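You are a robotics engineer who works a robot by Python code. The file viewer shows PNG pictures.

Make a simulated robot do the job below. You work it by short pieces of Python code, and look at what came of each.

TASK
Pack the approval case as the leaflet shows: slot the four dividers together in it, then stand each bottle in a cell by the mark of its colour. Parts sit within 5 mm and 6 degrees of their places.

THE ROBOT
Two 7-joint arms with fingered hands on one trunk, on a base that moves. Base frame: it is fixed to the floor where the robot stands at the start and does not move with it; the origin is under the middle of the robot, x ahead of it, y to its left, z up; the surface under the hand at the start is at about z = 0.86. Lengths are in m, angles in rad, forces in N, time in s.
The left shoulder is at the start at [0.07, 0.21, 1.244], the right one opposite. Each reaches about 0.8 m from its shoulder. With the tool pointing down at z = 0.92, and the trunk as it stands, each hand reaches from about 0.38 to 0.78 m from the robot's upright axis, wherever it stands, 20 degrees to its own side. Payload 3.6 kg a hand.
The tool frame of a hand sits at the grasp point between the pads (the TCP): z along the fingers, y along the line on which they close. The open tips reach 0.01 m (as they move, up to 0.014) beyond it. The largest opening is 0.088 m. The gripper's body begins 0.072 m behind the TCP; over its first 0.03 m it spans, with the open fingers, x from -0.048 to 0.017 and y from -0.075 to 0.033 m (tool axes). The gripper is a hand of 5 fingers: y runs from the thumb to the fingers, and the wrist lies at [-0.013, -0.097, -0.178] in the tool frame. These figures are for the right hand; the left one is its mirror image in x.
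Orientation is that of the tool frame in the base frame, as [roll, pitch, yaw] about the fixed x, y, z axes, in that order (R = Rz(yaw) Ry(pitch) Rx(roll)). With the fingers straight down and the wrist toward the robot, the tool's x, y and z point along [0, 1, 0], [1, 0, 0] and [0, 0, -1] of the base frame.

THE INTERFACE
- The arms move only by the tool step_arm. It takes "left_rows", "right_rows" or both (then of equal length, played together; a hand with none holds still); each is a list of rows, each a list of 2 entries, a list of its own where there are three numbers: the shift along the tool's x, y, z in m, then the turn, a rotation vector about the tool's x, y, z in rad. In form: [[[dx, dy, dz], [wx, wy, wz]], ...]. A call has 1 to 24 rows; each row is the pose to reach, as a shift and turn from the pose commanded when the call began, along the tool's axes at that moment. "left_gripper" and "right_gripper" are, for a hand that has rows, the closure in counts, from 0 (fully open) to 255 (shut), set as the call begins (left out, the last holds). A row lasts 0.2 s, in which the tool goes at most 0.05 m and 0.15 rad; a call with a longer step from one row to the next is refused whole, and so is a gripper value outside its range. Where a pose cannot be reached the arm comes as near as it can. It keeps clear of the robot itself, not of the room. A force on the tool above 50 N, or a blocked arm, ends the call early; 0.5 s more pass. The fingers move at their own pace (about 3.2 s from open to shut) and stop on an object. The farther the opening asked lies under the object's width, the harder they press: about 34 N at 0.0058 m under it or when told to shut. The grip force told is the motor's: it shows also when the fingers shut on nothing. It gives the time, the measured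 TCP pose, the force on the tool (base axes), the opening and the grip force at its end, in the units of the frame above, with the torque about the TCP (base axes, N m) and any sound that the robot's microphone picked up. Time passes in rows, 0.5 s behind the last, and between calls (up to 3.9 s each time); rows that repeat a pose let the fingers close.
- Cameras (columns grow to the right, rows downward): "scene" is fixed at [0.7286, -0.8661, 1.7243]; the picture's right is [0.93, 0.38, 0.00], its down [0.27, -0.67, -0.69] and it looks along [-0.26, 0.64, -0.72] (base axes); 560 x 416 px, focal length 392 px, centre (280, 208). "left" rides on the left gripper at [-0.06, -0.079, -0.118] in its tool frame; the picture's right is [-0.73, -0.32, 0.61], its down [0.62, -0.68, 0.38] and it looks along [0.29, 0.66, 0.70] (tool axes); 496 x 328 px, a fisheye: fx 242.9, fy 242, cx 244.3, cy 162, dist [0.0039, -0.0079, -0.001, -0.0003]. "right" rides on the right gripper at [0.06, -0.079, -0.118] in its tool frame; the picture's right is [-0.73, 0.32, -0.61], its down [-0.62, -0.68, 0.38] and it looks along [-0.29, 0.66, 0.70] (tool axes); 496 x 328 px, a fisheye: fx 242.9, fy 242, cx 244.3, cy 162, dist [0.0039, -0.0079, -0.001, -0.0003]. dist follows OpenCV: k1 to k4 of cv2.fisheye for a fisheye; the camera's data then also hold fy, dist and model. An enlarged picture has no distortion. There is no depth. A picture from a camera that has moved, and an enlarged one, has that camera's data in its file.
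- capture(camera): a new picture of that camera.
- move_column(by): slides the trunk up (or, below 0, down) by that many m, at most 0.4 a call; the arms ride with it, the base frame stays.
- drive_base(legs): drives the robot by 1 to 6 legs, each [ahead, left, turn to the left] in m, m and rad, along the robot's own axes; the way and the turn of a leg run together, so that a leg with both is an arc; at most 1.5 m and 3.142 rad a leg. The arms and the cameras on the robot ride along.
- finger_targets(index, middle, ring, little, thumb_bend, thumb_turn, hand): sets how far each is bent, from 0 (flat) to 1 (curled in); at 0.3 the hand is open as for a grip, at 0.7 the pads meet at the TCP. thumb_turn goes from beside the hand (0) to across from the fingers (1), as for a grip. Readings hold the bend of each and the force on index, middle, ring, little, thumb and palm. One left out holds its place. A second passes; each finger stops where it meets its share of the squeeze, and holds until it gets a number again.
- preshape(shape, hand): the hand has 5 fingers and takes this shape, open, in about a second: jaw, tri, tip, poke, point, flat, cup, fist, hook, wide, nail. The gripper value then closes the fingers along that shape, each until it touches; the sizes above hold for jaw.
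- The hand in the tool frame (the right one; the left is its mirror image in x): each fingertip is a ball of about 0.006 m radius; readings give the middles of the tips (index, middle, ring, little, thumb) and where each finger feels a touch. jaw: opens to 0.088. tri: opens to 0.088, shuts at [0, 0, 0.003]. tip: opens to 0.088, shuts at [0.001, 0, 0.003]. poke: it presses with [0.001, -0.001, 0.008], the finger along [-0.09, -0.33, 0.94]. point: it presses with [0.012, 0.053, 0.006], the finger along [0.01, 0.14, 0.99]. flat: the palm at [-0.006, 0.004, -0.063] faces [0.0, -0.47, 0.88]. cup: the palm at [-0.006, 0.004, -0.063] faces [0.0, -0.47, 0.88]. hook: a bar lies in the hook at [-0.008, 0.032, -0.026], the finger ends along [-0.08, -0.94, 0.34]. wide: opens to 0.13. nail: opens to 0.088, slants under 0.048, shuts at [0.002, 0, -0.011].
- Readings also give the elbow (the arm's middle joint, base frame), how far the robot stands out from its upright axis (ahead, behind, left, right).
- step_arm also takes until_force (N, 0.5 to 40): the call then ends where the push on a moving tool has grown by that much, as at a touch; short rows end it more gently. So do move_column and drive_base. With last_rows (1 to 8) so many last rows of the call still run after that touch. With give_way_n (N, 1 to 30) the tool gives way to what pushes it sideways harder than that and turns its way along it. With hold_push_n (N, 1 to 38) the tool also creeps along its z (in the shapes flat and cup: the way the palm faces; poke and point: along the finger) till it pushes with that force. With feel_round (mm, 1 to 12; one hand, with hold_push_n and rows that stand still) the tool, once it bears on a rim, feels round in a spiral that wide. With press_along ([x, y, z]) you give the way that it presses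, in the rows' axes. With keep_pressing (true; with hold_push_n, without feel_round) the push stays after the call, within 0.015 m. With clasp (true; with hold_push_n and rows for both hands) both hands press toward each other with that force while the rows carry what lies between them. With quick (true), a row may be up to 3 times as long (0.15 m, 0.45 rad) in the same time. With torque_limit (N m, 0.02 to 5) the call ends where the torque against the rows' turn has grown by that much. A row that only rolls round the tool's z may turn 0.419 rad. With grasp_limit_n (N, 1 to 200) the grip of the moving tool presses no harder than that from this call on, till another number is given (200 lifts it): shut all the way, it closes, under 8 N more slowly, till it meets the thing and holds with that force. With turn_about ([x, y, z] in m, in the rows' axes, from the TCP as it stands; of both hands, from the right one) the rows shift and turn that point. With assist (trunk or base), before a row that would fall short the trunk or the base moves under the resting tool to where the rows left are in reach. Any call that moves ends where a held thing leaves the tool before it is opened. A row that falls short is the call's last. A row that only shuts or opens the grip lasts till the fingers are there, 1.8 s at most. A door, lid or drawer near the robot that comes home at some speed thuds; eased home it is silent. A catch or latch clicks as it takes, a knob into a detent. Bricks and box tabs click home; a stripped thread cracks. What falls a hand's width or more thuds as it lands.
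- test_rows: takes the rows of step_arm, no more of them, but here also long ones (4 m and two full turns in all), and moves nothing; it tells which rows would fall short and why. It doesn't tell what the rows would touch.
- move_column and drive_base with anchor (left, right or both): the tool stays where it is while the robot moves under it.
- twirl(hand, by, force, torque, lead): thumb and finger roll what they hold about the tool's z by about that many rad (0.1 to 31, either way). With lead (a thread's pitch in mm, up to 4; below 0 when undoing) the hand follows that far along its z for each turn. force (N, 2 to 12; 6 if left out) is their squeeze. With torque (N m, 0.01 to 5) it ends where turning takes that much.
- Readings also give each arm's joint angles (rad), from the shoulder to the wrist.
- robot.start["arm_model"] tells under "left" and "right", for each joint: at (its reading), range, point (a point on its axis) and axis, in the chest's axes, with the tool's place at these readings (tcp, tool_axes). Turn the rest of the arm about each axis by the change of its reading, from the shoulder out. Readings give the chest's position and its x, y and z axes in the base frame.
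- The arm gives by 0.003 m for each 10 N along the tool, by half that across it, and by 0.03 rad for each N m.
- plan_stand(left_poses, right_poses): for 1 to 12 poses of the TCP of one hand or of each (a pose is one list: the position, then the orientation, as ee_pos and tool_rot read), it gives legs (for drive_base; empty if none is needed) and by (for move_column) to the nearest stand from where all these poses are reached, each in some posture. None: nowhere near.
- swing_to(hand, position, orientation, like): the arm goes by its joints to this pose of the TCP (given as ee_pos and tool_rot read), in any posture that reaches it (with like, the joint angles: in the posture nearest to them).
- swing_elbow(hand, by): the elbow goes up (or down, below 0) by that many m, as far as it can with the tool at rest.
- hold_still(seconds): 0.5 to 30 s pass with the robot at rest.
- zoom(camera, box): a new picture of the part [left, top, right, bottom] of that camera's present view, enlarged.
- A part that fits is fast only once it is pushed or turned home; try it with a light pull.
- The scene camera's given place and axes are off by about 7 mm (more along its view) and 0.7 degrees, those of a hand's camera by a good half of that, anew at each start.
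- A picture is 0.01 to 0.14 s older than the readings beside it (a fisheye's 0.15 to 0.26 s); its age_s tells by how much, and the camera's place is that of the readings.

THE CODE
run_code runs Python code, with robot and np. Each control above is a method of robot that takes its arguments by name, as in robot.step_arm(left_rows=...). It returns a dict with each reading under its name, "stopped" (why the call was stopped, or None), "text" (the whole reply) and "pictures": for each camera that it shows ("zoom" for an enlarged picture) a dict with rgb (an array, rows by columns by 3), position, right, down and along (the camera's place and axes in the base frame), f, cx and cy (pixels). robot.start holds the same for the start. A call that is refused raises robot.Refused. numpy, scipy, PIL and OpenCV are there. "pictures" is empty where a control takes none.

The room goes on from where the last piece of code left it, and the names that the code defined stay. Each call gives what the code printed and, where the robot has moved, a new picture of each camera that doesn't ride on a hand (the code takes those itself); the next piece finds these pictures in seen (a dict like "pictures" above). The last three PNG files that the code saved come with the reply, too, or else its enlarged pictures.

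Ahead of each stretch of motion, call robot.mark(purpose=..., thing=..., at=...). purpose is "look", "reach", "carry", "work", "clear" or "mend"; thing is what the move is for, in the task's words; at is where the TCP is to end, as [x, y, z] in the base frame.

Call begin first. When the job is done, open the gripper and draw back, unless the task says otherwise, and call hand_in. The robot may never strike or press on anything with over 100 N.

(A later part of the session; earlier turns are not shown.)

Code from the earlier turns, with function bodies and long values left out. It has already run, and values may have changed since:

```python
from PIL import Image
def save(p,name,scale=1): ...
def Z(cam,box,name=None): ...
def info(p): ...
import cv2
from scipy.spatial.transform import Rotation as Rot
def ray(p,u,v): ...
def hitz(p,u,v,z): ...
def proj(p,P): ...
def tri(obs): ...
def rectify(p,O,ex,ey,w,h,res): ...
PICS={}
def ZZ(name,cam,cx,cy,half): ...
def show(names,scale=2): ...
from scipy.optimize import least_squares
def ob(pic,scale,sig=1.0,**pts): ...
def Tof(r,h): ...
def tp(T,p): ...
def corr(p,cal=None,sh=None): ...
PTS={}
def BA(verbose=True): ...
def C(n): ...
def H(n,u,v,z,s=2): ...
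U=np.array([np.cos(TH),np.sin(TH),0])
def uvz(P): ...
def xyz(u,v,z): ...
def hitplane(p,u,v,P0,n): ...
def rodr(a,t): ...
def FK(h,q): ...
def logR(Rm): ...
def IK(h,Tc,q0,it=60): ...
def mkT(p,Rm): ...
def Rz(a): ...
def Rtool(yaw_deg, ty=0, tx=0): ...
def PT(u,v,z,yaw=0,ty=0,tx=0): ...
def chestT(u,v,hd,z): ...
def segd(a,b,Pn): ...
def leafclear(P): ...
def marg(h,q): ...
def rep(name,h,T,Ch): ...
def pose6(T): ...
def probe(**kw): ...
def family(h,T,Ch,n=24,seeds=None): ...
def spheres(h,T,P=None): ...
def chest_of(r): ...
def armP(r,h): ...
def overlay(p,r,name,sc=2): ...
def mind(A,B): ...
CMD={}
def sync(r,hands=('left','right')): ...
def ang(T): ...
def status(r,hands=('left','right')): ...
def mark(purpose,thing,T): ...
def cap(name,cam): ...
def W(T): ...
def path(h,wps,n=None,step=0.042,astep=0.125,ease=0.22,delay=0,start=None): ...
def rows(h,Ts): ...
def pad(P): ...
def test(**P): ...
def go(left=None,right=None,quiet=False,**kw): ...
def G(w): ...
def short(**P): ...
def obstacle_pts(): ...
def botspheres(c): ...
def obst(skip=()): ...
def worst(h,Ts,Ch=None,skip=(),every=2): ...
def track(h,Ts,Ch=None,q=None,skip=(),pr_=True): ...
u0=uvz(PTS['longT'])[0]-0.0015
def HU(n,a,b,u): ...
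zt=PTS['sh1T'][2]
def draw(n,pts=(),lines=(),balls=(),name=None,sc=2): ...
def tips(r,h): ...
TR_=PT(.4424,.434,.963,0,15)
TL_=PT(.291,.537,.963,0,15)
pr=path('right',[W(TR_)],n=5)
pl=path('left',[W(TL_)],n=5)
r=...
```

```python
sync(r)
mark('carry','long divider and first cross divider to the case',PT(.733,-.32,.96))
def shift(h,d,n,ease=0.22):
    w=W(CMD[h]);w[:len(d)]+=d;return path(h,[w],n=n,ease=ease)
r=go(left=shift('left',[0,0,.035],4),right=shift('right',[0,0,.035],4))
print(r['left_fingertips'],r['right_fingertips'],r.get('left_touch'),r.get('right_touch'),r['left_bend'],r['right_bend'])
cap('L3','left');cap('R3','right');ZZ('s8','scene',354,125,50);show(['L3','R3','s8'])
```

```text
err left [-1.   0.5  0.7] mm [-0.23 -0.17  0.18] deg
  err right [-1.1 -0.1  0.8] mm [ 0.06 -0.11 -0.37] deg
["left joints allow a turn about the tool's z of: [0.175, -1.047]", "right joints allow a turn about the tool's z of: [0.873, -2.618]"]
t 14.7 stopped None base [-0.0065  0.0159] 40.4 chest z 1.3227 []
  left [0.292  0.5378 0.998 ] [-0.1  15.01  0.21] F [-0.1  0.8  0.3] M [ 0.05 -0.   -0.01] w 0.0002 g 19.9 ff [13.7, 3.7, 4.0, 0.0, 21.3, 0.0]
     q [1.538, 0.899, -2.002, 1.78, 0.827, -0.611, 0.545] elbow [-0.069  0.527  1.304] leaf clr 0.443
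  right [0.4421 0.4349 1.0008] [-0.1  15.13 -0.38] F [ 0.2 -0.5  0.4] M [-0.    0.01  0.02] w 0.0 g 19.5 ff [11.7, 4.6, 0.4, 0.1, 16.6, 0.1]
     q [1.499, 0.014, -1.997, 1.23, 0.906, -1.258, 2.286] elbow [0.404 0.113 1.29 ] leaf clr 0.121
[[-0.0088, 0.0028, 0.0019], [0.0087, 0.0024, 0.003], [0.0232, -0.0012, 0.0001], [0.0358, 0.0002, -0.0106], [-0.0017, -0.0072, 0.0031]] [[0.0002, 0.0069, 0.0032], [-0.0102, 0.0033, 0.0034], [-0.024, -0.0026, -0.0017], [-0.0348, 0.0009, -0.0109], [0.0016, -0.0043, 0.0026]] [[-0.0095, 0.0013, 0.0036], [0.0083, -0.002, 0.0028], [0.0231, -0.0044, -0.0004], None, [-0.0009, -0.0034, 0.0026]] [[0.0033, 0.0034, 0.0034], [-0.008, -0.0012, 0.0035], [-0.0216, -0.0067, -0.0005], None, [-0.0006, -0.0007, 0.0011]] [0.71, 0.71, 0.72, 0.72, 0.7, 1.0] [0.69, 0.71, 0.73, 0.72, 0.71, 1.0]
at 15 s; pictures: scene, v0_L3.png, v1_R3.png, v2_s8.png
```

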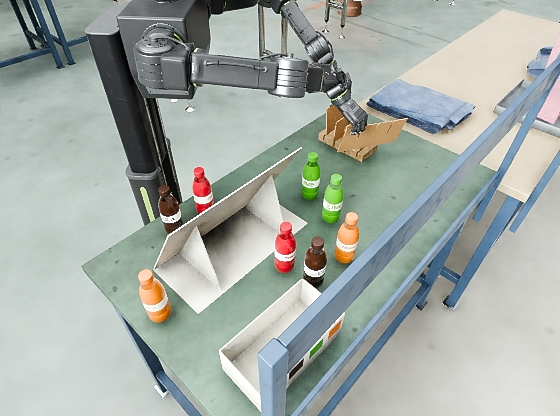

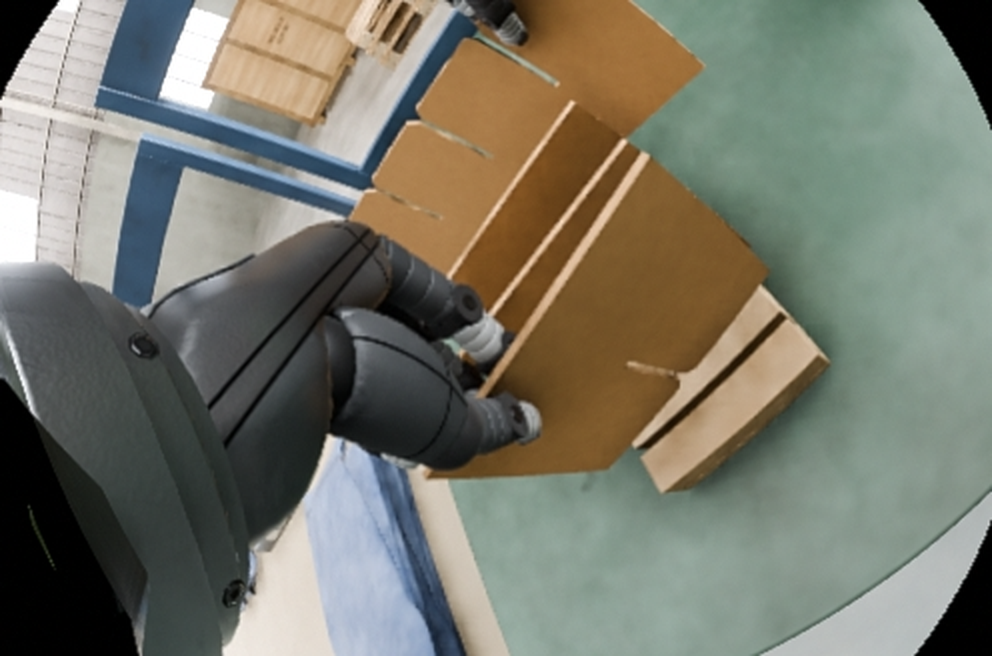

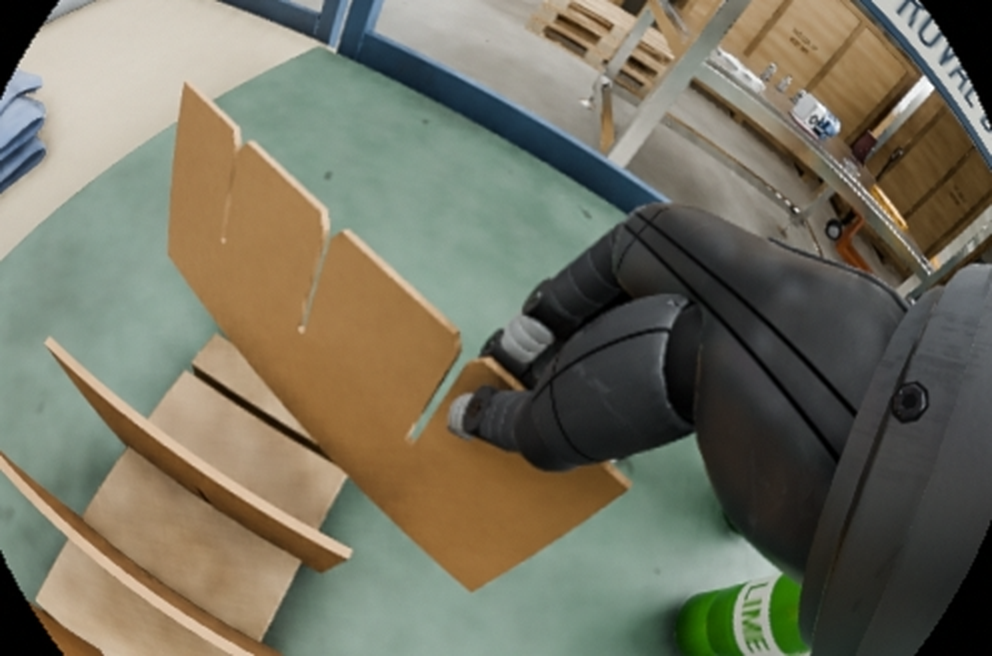

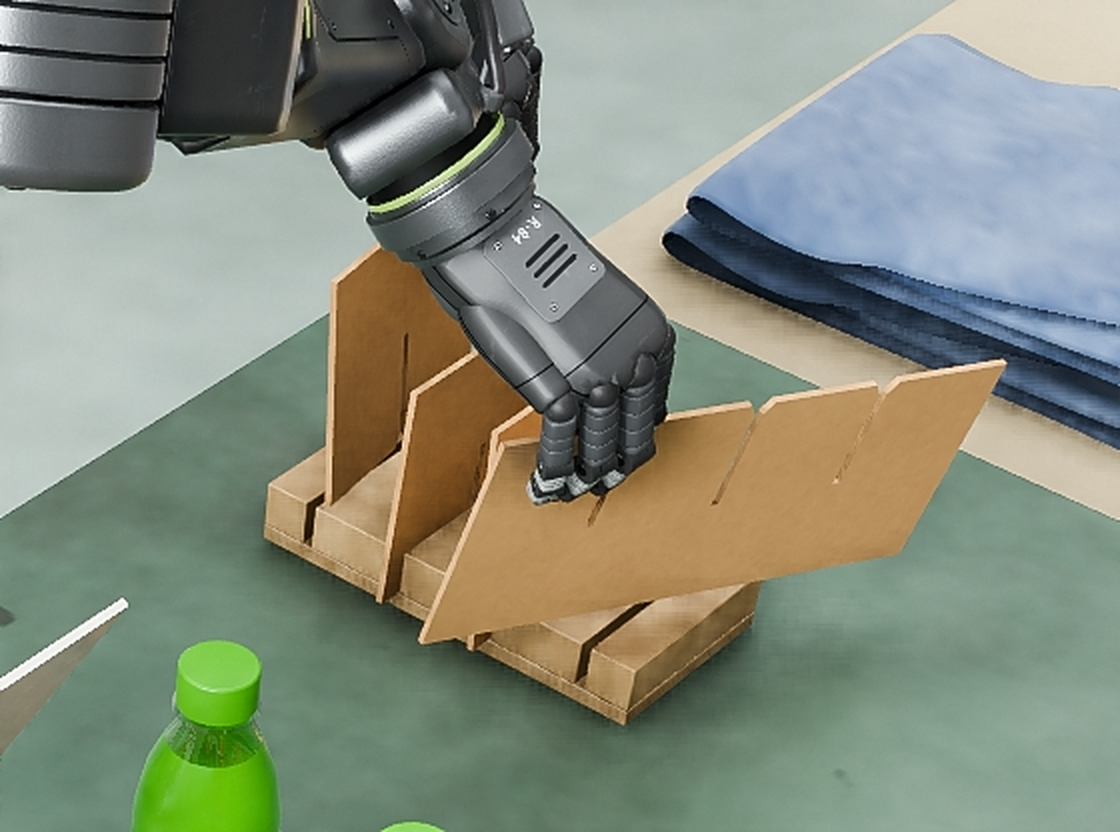

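```python
from scipy.ndimage import map_coordinates, gaussian_filter
HH=.110;TK=.0015
def outline(kind):
    if kind=='long':
        P=[(-.1245,0)]
        for c in (-.063,0,.063): P+=[(c-.0062,0),(c-.0018,.0065),(c-.0018,.056),(c+.0018,.056),(c+.0018,.0065),(c+.0062,0)]
        return np.array(P+[(.1245,0),(.1245,HH),(-.1245,HH)])
    return np.array([(-.0615,0),(.0615,0),(.0615,HH),(.0062,HH),(.0018,HH-.0065),(.0018,HH-.056),(-.0018,HH-.056),(-.0018,HH-.0065),(-.0062,HH),(-.0615,HH)])
def plate_edges(kind,T,p):
    O=outline(kind);c=tp(np.linalg.inv(T),p['position']);s=np.sign(c[1]);E=[]
    for a,b in zip(O,np.roll(O,-1,0)):
        E.append(([a[0],s*TK,a[1]],[b[0],s*TK,b[1]]))
        d=b-a;nrm=np.array([d[1],-d[0]])
        inslot=abs(d[0])<1e-6 and abs(d[1])<.1
        if nrm@(c[[0,2]]-a)>0 and not inslot:E.append(([a[0],-s*TK,a[1]],[b[0],-s*TK,b[1]]))
    return np.array(E)
def dT(x): return mkT(x[:3],Rot.from_rotvec(x[3:]).as_matrix())
def tps(T,P): return np.array(P)@T[:3,:3].T+T[:3,3]
def pnp(T0,obs):
    def f(x):
        T=T0@dT(x);return np.concatenate([proj(C(n),tp(T,X))[0]-np.array(uv)/2 for n,X,uv in obs]+[x*np.array([10,10,10,1,1,1])])
    s=least_squares(f,np.zeros(6),x_scale=.01);print('pnp res',s.fun[:-6].round(1));return T0@dT(s.x)
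def edge_fit(T,names,edges,ok,wins=(8,5,3,2,1.5),prior=None,sp=.003,verbose=True):
    ims={n:gaussian_filter(np.asarray(PICS[n]['rgb']).astype(float),(.6,.6,0)) for n in names};cs={n:C(n) for n in names};T0=T.copy()
    for win in wins:
        D=[]
        for n in names:
            p=cs[n];im=ims[n];X=[];Dd=[]
            for a,b in edges(T,p):
                Ln=np.linalg.norm(b-a);k=max(1,int(Ln/sp));t=(np.arange(k)+.5)/k
                X.append(a+t[:,None]*(b-a));Dd.append(np.tile((b-a)/Ln,(k,1)))
            X=np.concatenate(X);Dd=np.concatenate(Dd);Xw=tps(T,X)
            c=proj(p,Xw);d=proj(p,tps(T,X+1e-4*Dd))-c;d/=np.linalg.norm(d,axis=1)[:,None];nr=np.c_[-d[:,1],d[:,0]]
            m=(c[:,0]>win+3)&(c[:,1]>win+3)&(c[:,0]<im.shape[1]-win-3)&(c[:,1]<im.shape[0]-win-3)&((Xw-p['position'])@p['along']>.02)
            X,c,nr=X[m],c[m],nr[m]
            if not len(X):continue
            s=np.arange(-win-1.5,win+1.51,.25);Q=c[:,None]+s[None,:,None]*nr[:,None]-.5
            Vv=np.stack([map_coordinates(im[...,k],[Q[...,1],Q[...,0]],order=3,prefilter=False) for k in range(3)],-1)
            g=np.linalg.norm(Vv[:,8:-4]-Vv[:,4:-8],axis=2);s2=s[6:-6]
            j=np.argmax(g*np.exp(-.5*(s2/win)**2),1);ii=np.arange(len(j))
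            jm=np.clip(j,1,len(s2)-2)
            for _ in range(3): jm=np.clip(jm+np.where(g[ii,jm+1]>g[ii,jm],1,np.where(g[ii,jm-1]>g[ii,jm],-1,0)),1,len(s2)-2)
            a_,b_,c_=g[ii,jm-1],g[ii,jm],g[ii,jm+1]
            off=s2[jm]+.25*np.clip(.5*(a_-c_)/np.minimum(a_-2*b_+c_,-1e-6),-1,1)
            m=(b_>5)&(b_>=a_)&(b_>=c_)&ok(Vv[ii,jm],Vv[ii,jm+12])
            D.append((p,X[m],c[m]+off[m,None]*nr[m],nr[m]))
        def f(x):
            Tn=T@dT(x);r_=[((proj(p,tps(Tn,X))-c)*nr).sum(1)/.3 for p,X,c,nr in D if len(X)]
            return np.concatenate(r_+[x*np.array([50,50,50,5,5,5])]+([prior(Tn)] if prior else []))
        s=least_squares(f,np.zeros(6),loss='cauchy',f_scale=max(1,win/2),x_scale=.01);T=T@dT(s.x)
    if verbose:
        o=0;msg=[]
        for p,X,c,nr in D:
            rr=s.fun[o:o+len(X)]*.3;o+=len(X)
            if len(X):msg.append((len(X),round(float(np.median(np.abs(rr))),2)))
        sd=np.sqrt(np.diag(np.linalg.pinv(s.jac.T@s.jac)));print('edges',msg,'sd mm/deg',(sd[:3]*1e3).round(2),np.degrees(sd[3:]).round(2))
    return T
def brown(c): return (c[:,0]>c[:,2]*1.22+4)&(c[:,0]>c[:,1]*1.06)&(c[:,0]<c[:,1]*2.0)
def fitplate(kind,T,names,**k): return edge_fit(T,names,lambda T,p:plate_edges(kind,T,p),lambda a,b:brown(a)|brown(b),**k)
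def plines(kind,T,n): return [tps(T,e) for e in plate_edges(kind,T,C(n))]
def rel(T): return np.r_[T[:3,3]*1000,Rot.from_matrix(T[:3,:3]).as_euler('YZX',degrees=True)].round(2)
Tl=pnp(PT(.45,.51,1.01),[('R3',(.1245,-TK,0),(183,82)),('R3',(.1245,-TK,HH),(167,254)),('R3',(-.1245,-TK,HH),(472,592)),('R3',(-.1245,-TK,0),(626,490)),('R3',(0,-TK,.056),(301,332)),('s8',(.1245,TK,0),(1007,364)),('s8',(-.1245,TK,HH),(423,644))])
Ts=pnp(PT(.29,.51,1.01),[('L3',(-.0615,-TK,0),(650,156)),('L3',(-.0615,-TK,HH),(768,274)),('L3',(.0615,-TK,HH),(609,469)),('L3',(.0615,-TK,0),(430,479)),('L3',(0,-TK,HH-.056),(629,365))])
ZZ('r8','right',190,175,125);ZZ('l7','left',305,160,88)
Tl=fitplate('long',Tl,['r8','R3']);Ts=fitplate('short',Ts,['l7','L3'])
print(W(Tl),W(Ts))
print('long from the other views',W(fitplate('long',Tl,['s8','L3'])))
GR={'right':np.linalg.inv(Tof(r,'right'))@Tl,'left':np.linalg.inv(Tof(r,'left'))@Ts};print({h:rel(g) for h,g in GR.items()})
draw('r8',lines=plines('long',Tl,'r8'));draw('l7',lines=plines('short',Ts,'l7'));draw('s8',lines=plines('long',Tl,'s8')+plines('short',Ts,'s8'))
```

```text
pnp res [ 3.   0.4  2.7  1.  -1.6  1.8 -0.7 -2.  -0.8 -0.9 -3.8 -2.   1.1  0.3]
pnp res [ 0.5  0.5  0.3 -0.9  0.3  1.   0.  -0.3 -1.1 -0.4]
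edges [(346, 0.11), (350, 0.17)] sd mm/deg [0.02 0.03 0.03] [0.02 0.02 0.01]
edges [(197, 0.1), (196, 0.24)] sd mm/deg [0.02 0.04 0.05] [0.02 0.02 0.03]
[  0.4723   0.5075   1.0069 -19.8863  -5.2508   9.9725] [ 0.2927  0.511   1.0124  7.7015  1.0504 -4.1301]
edges [(380, 0.15), (205, 0.52)] sd mm/deg [0.06 0.06 0.07] [0.03 0.03 0.02]
long from the other views [  0.476    0.5065   1.0067 -22.803   -5.5978  11.1078]
{'right': array([ 71.71,  29.95,  13.25, -20.83,  19.57,  12.23]), 'left': array([-22.12,   0.6 , -20.89, -13.98,  -7.75,  -4.19])}
at 15 s; pictures: d_r8.png, d_l7.png, d_s8.png
```

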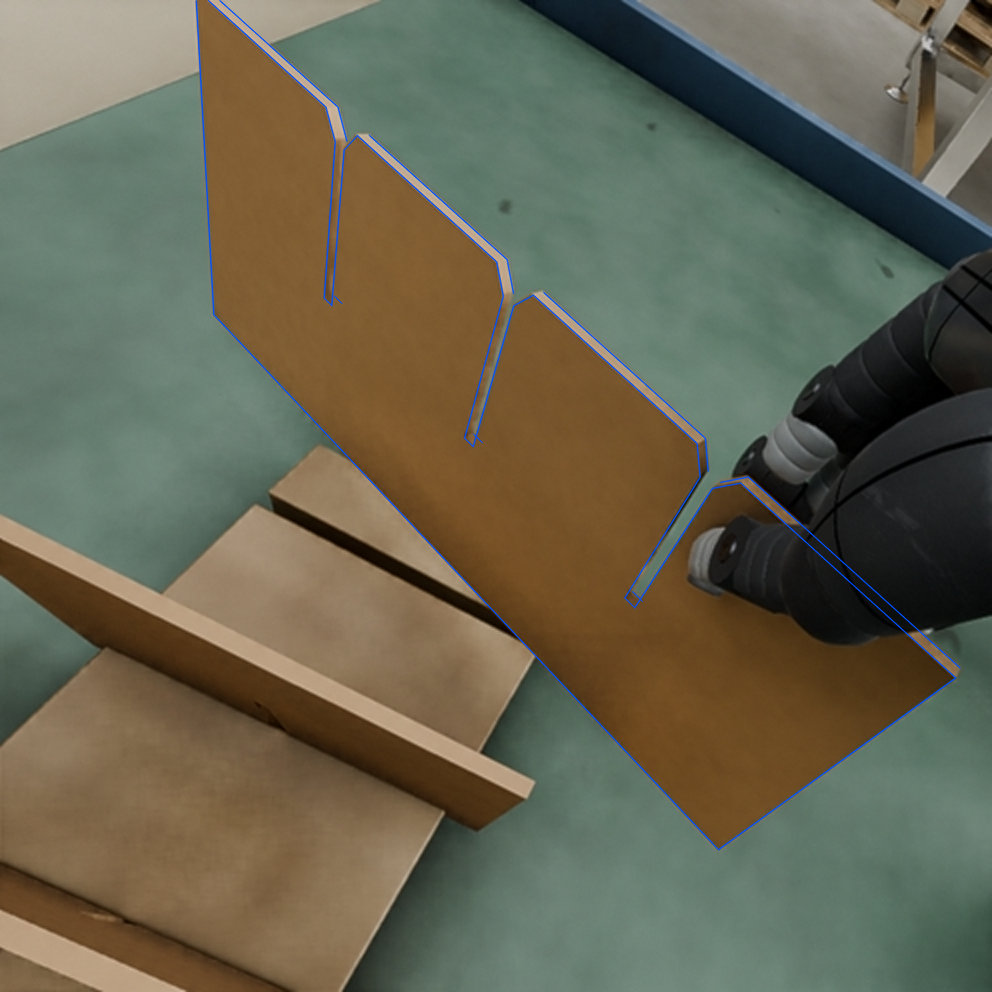

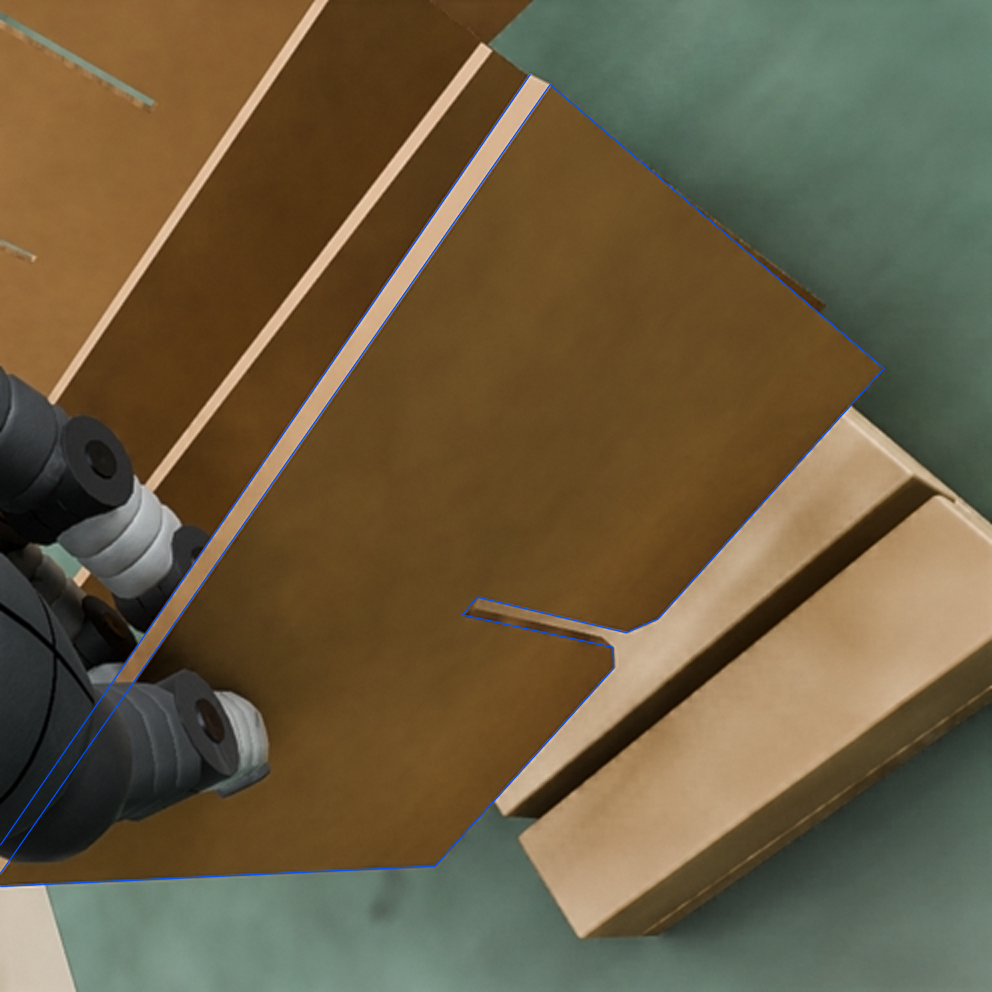

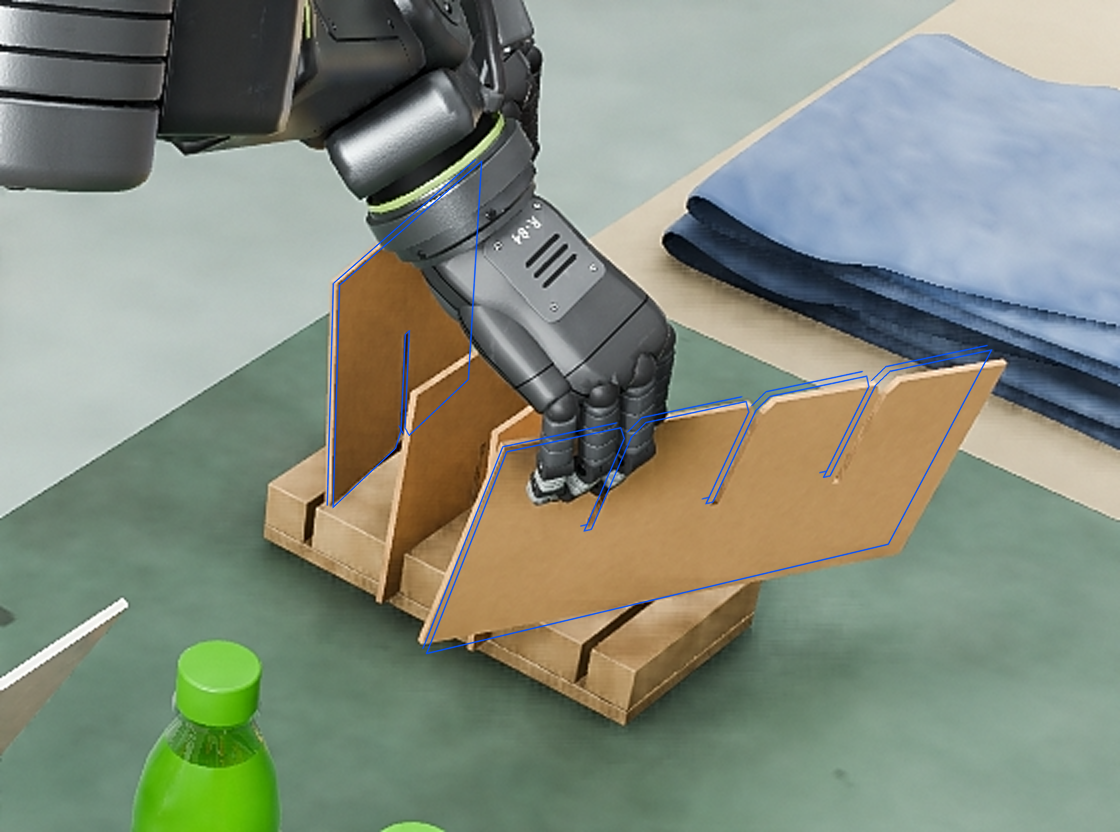

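```python
cap('R3','right');ZZ('r8','right',195,170,135);ZZ('l7','left',305,160,88);ZZ('s8','scene',354,125,50)
WIDE=(25,18,12,8,5,3,2,1.5)
Tl=fitplate('long',Tl,['r8','R3'],wins=WIDE);Ts=fitplate('short',Ts,['l7'],wins=WIDE)
print(W(Tl),W(Ts))
print('long from the other views',W(fitplate('long',Tl,['s8'])))
draw('r8',lines=plines('long',Tl,'r8'));draw('l7',lines=plines('short',Ts,'l7'));draw('s8',lines=plines('long',Tl,'s8')+plines('short',Ts,'s8'))
```

```text
edges [(362, 0.12), (345, 0.17)] sd mm/deg [0.03 0.04 0.04] [0.02 0.02 0.01]
edges [(196, 0.12)] sd mm/deg [0.02 0.04 0.06] [0.02 0.02 0.03]
[  0.4723   0.5075   1.0068 -19.8774  -5.2495   9.9807] [ 0.2926  0.511   1.0124  7.6961  1.0548 -4.1416]
edges [(376, 0.13)] sd mm/deg [0.54 0.53 0.58] [0.04 0.04 0.04]
long from the other views [  0.4774   0.504    1.0085 -22.6544  -5.6806  11.1862]
at 15 s; pictures: d_r8.png, d_l7.png, d_s8.png
```

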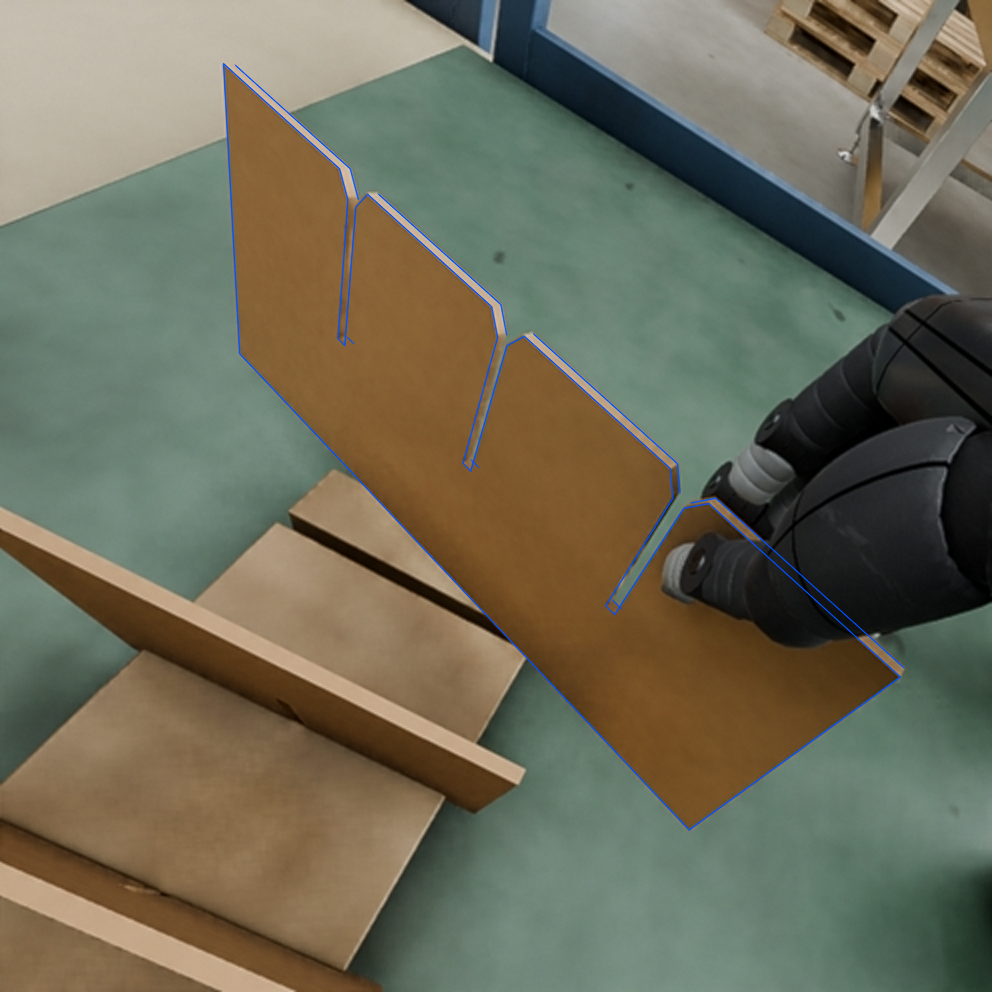

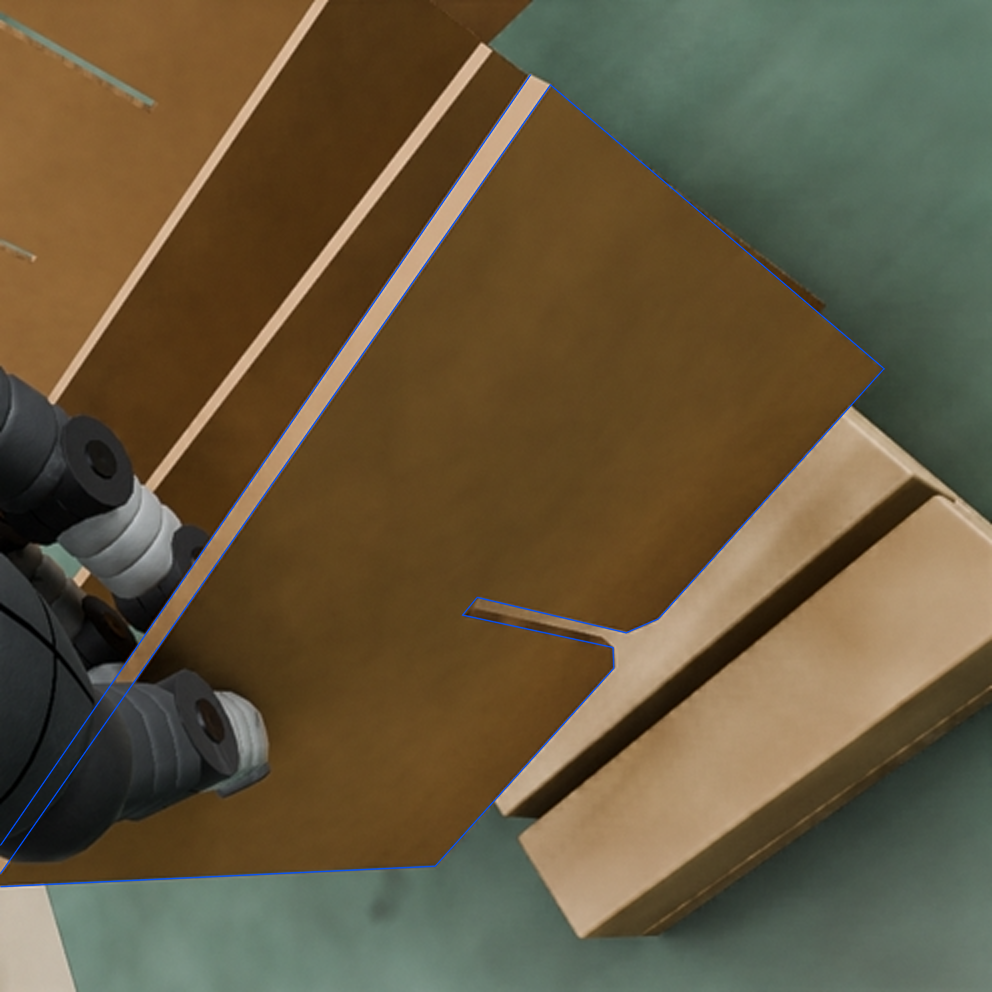

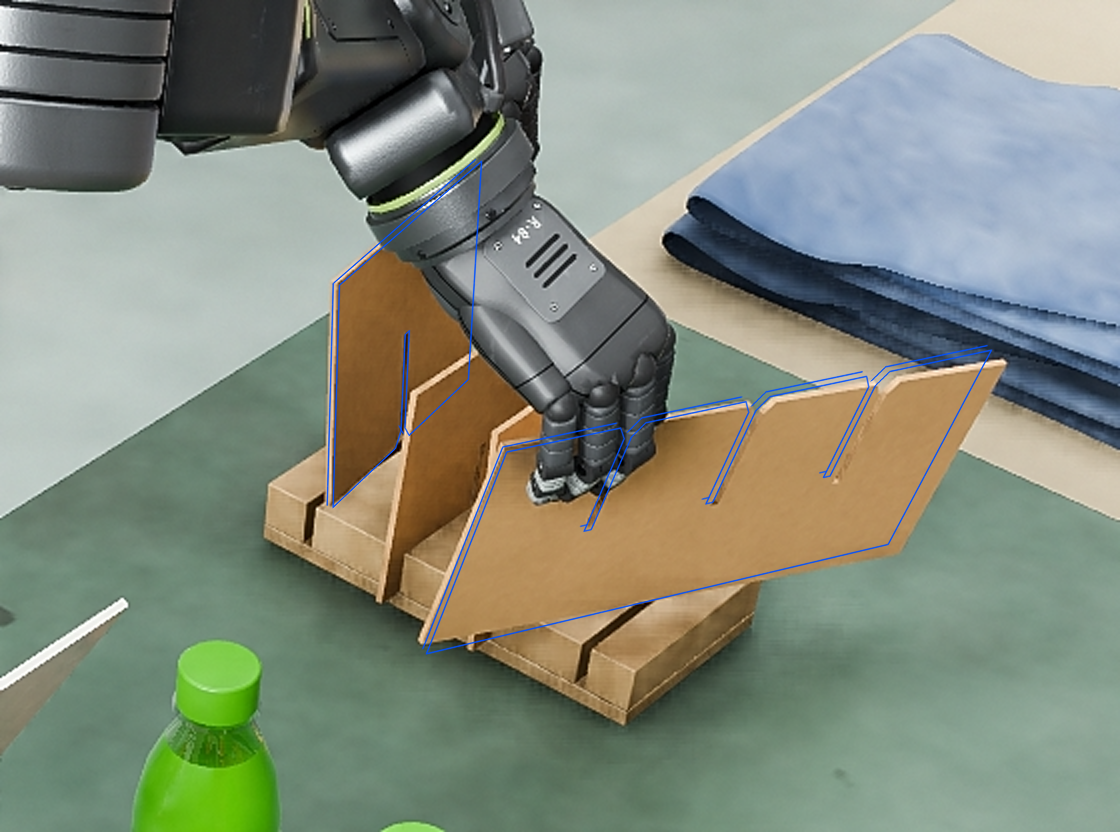

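```python
mark('mend','grip on the long divider',Tof(r,'right'))
r=robot.finger_targets(middle=0.695,ring=0.68,little=0.68,hand='right');status(r)
def fing(r,hands=('left','right')):
    for h in hands: print(h,'bend',r[h+'_bend'],'ff',r[h+'_finger forces'],'\n  tips',r[h+'_fingertips'],'\n  touch',r.get(h+'_touch'))
fing(r)
cap('R3','right');ZZ('r8','right',180,170,150);ZZ('l7','left',305,160,88);ZZ('s8','scene',354,125,50)
show(['r8','l7','s8'])
```

```text
t 16.2 stopped None base [-0.0065  0.0159] 40.4 chest z 1.3227 []
  left [0.2919 0.5381 0.9981] [-0.1  15.01  0.21] F [-0.3  0.4 -0.1] M [0.04 0.01 0.  ] w 0.0002 g 20.4 ff [12.1, 5.6, 1.3, 0.0, 19.1, 0.0]
     q [1.538, 0.899, -2.002, 1.782, 0.827, -0.611, 0.545] elbow [-0.069  0.527  1.304] leaf clr 0.443
  right [0.4421 0.435  1.001 ] [-0.1  15.13 -0.38] F [-0.8  0.3  0.5] M [ 0.02 -0.01  0.02] w 0.0 g 15.2 ff [9.2, 5.6, 0.5, 0.0, 15.2, 0.0]
     q [1.499, 0.014, -1.995, 1.23, 0.906, -1.258, 2.286] elbow [0.404 0.113 1.29 ] leaf clr 0.121
left bend [0.69, 0.71, 0.72, 0.72, 0.71, 1.0] ff [12.1, 5.6, 1.3, 0.0, 19.1, 0.0] 
  tips [[-0.0052, 0.0061, 0.0037], [0.0081, 0.0034, 0.003], [0.0236, -0.002, -0.0009], [0.0358, 0.0002, -0.0106], [-0.0021, -0.0049, 0.0021]] 
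  touch [[-0.0062, 0.0038, 0.003], [0.007, -0.0011, 0.0031], [0.0228, -0.0059, -0.0031], None, [0.0005, -0.001, 0.0019]]
right bend [0.66, 0.7, 0.71, 0.67, 0.73, 1.0] ff [9.2, 5.6, 0.5, 0.0, 15.2, 0.0] 
  tips [[0.0028, 0.0087, 0.0039], [-0.0115, 0.005, 0.0028], [-0.0228, 0.0026, 0.0018], [-0.0361, 0.0096, -0.0102], [0.0016, -0.0021, 0.0006]] 
  touch [[0.0043, 0.006, 0.003], [-0.0091, 0.0015, 0.0032], [-0.0219, -0.0024, 0.0005], None, [0.0001, 0.0018, 0.0019]]
at 16 s; pictures: scene, v0_r8.png, v1_l7.png, v2_s8.png
```

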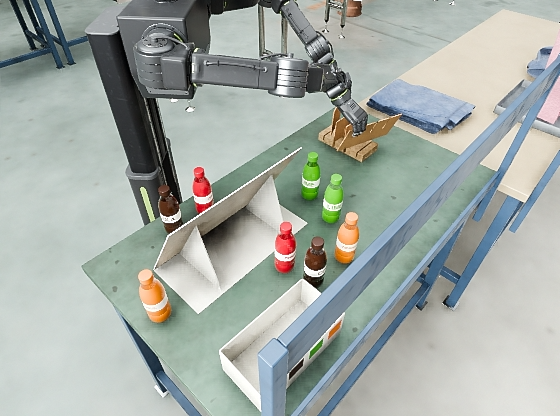

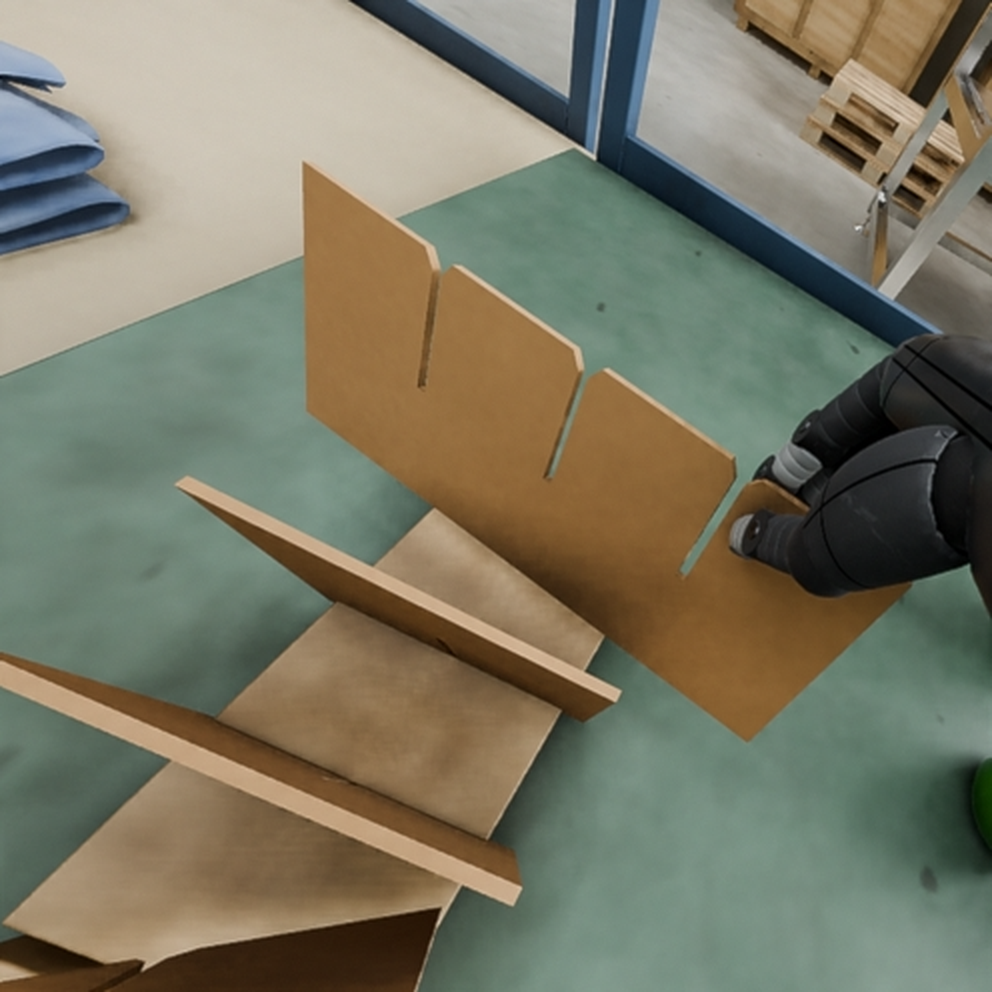

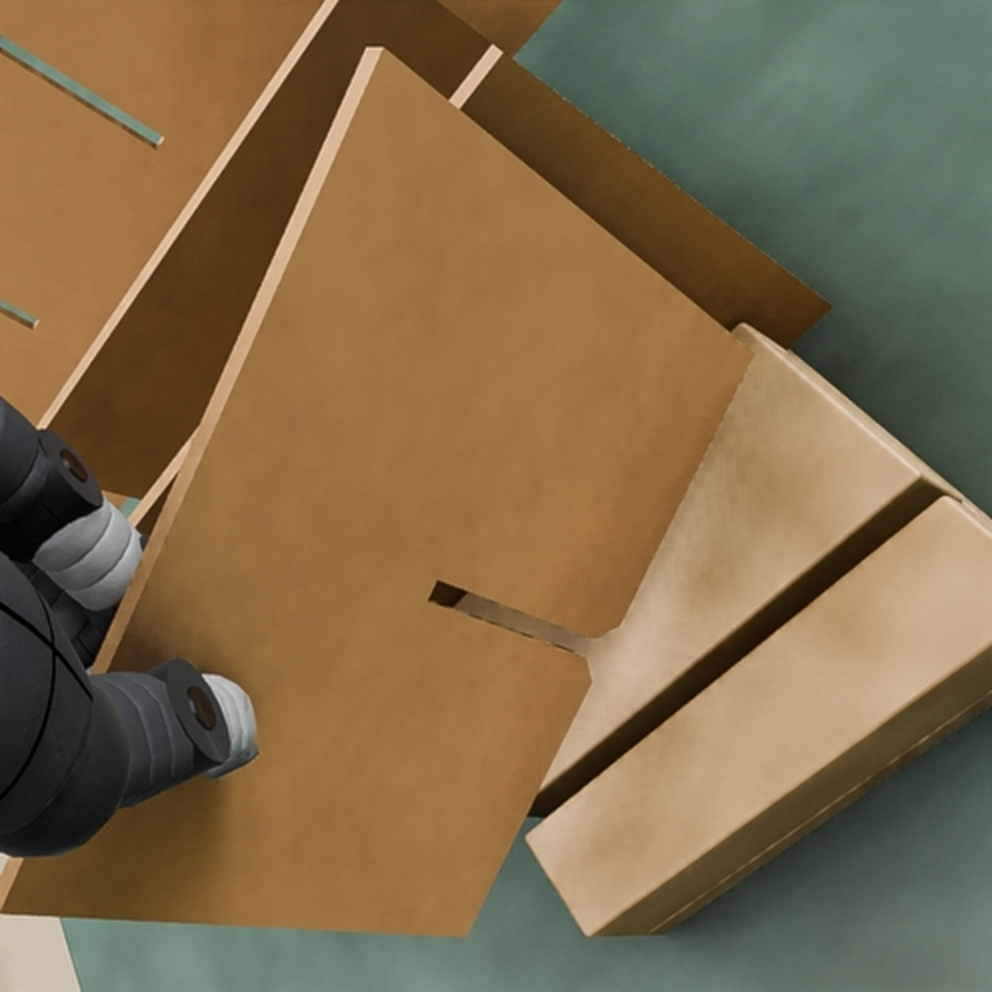

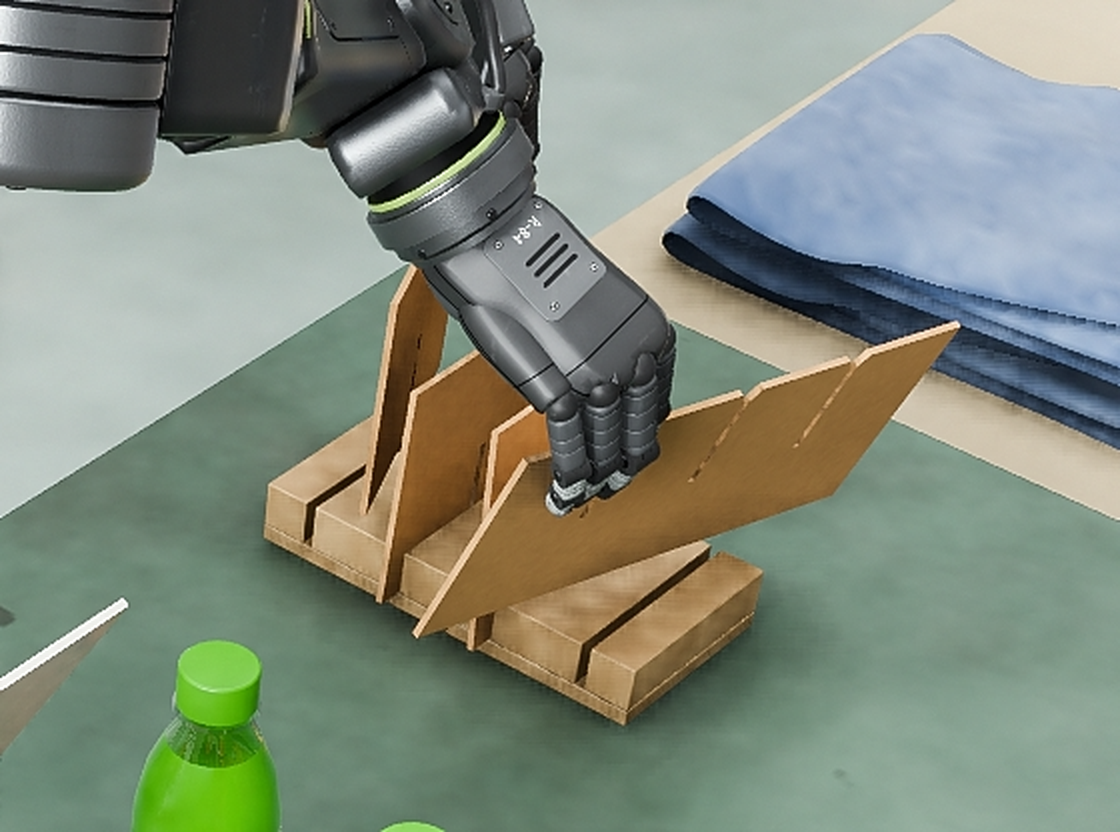

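```python
Tl=pnp(Tl,[('r8',(.1245,-TK,0),(303,161)),('r8',(.1245,-TK,HH),(306,410)),('r8',(-.1245,-TK,HH),(748,741)),('r8',(0,-TK,.056),(547,479)),('r8',(-.063,-TK,.056),(681,576))])
Ts=pnp(Ts,[('l7',(-.0615,-TK,0),(383,47)),('l7',(-.0615,-TK,HH),(755,348)),('l7',(.0615,-TK,HH),(469,937)),('l7',(.0615,-TK,0),(2,913)),('l7',(0,-TK,HH-.056),(433,590))])
Tl=fitplate('long',Tl,['r8','R3']);Ts=fitplate('short',Ts,['l7'])
print(W(Tl),W(Ts))
print('from scene',W(fitplate('long',Tl,['s8'],wins=WIDE)))
GR={'right':np.linalg.inv(Tof(r,'right'))@Tl,'left':np.linalg.inv(Tof(r,'left'))@Ts};print({h:rel(g) for h,g in GR.items()})
for h in GR: print(h,'tips in plate frame',(tps(np.linalg.inv(GR[h]),r[h+'_fingertips'])*1000).round(1))
print('corners',[uvz(tp(Tl,c)) for c in [(-.1245,0,HH),(.1245,0,HH),(-.06,0,HH)]],[uvz(tp(Ts,c)) for c in [(-.0615,0,HH),(-.0615,0,0.03),(.0615,0,HH)]])
draw('s8',lines=plines('long',Tl,'s8')+plines('short',Ts,'s8'))
```

```text
pnp res [ 0.3 -0.6  0.1  0.5  0.4 -0.2  0.   0.6 -0.7 -0.1]
pnp res [-0.1 -0.3  0.3  1.2  0.3 -0.6  0.1  0.5 -0.5 -0.8]
edges [(370, 0.11), (356, 0.16)] sd mm/deg [0.03 0.04 0.03] [0.02 0.02 0.02]
edges [(204, 0.11)] sd mm/deg [0.03 0.03 0.03] [0.02 0.02 0.03]
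[  0.4647   0.5106   1.0078 -10.1765  -4.5096  19.2375] [ 0.3045  0.5144  1.0118 25.185   3.4273 -0.4723]
edges [(374, 0.14)] sd mm/deg [1.03 0.55 0.98] [0.03 0.06 0.03]
from scene [  0.4694   0.5083   1.0087 -12.6119  -5.3335  19.612 ]
{'right': array([ 74.75,  22.45,  13.3 , -19.77,   9.92,  20.4 ]), 'left': array([-19.27,  12.52, -19.42, -11.32, -25.19,   0.92])}
right tips in plate frame [[ -72.2    4.2   15. ]
 [ -86.5    4.3   19. ]
 [ -97.7    4.9   21.8]
 [-112.8   11.6   12.1]
 [ -76.3   -6.4   16. ]]
left tips in plate frame [[19.3  2.3 19.9]
 [32.1  5.3 16.5]
 [47.5  6.5  9.6]
 [55.7 12.5 -2.4]
 [26.5 -6.5 17.8]]
corners [array([0.4057, 0.3868, 0.9141]), array([0.4496, 0.6311, 0.8945]), array([0.4171, 0.4501, 0.909 ])] [array([0.3286, 0.4652, 0.8983]), array([0.3301, 0.4606, 0.9782]), array([0.2764, 0.5763, 0.9057])]
at 16 s; pictures: d_s8.png
```

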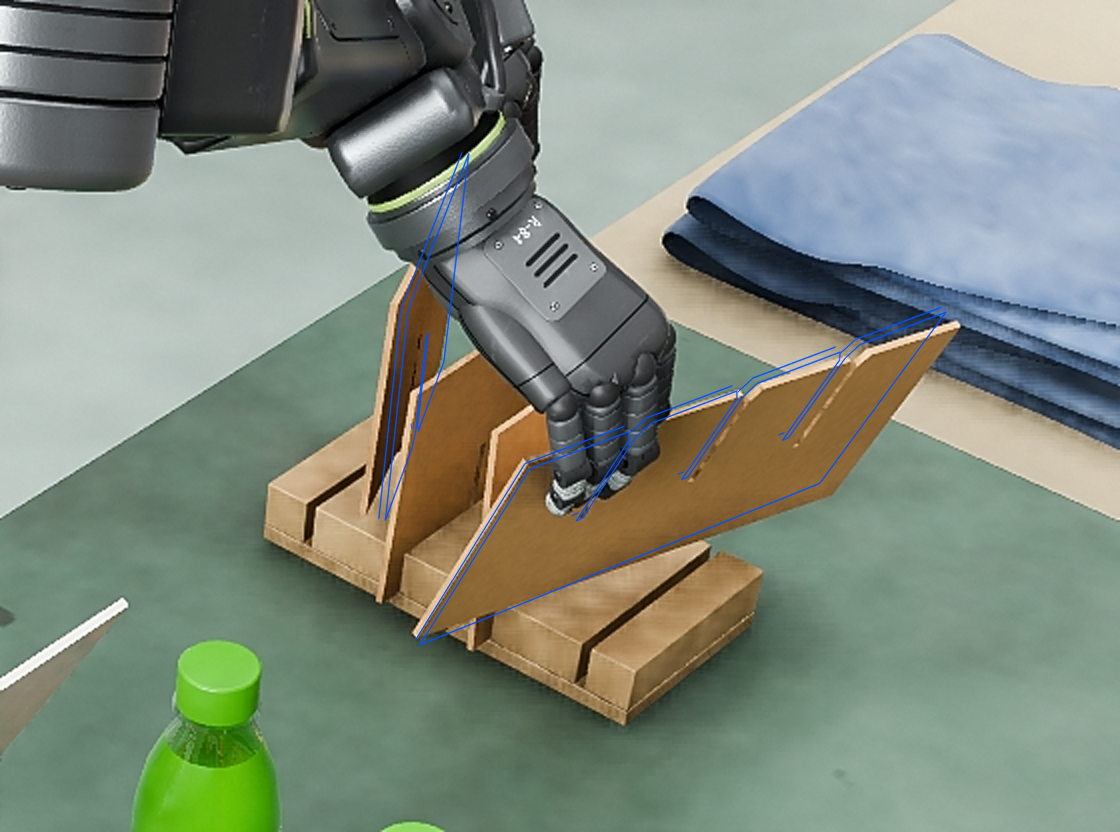

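```python
mark('mend','grip on the cross divider',Tof(r,'left'))
r=robot.finger_targets(index=0.705,middle=0.69,ring=0.67,little=0.67,thumb_bend=0.715,hand='left');status(r,())
fing(r)
ZZ('r8','right',180,170,150);ZZ('l7','left',300,160,95);ZZ('s8','scene',354,125,50)
show(['r8','l7','s8'])
```

```text
t 17.7 stopped None base [-0.0065  0.0159] 40.4 chest z 1.3227 []
left bend [0.64, 0.7, 0.67, 0.67, 0.72, 1.0] ff [2.8, 4.2, 0.0, 0.0, 7.1, 0.0] 
  tips [[-0.0048, 0.0099, 0.0051], [0.0081, 0.0051, 0.0045], [0.0245, 0.0066, 0.0023], [0.037, 0.0109, -0.0103], [0.0, -0.0037, 0.0016]] 
  touch [[-0.0066, 0.0059, 0.0038], [0.0076, 0.0012, 0.0029], None, None, [0.0009, -0.0007, 0.0028]]
right bend [0.66, 0.7, 0.71, 0.67, 0.73, 1.0] ff [9.3, 5.6, 0.4, 0.0, 15.3, 0.0] 
  tips [[0.0028, 0.0087, 0.0039], [-0.0105, 0.0052, 0.0035], [-0.0229, 0.002, 0.001], [-0.0361, 0.0096, -0.0102], [0.0016, -0.0021, 0.0006]] 
  touch [[0.0038, 0.0063, 0.0029], [-0.0091, 0.001, 0.0029], [-0.0224, -0.0011, 0.0002], None, [-0.0007, 0.0022, 0.0019]]
at 18 s; pictures: scene, v0_r8.png, v1_l7.png, v2_s8.png
```

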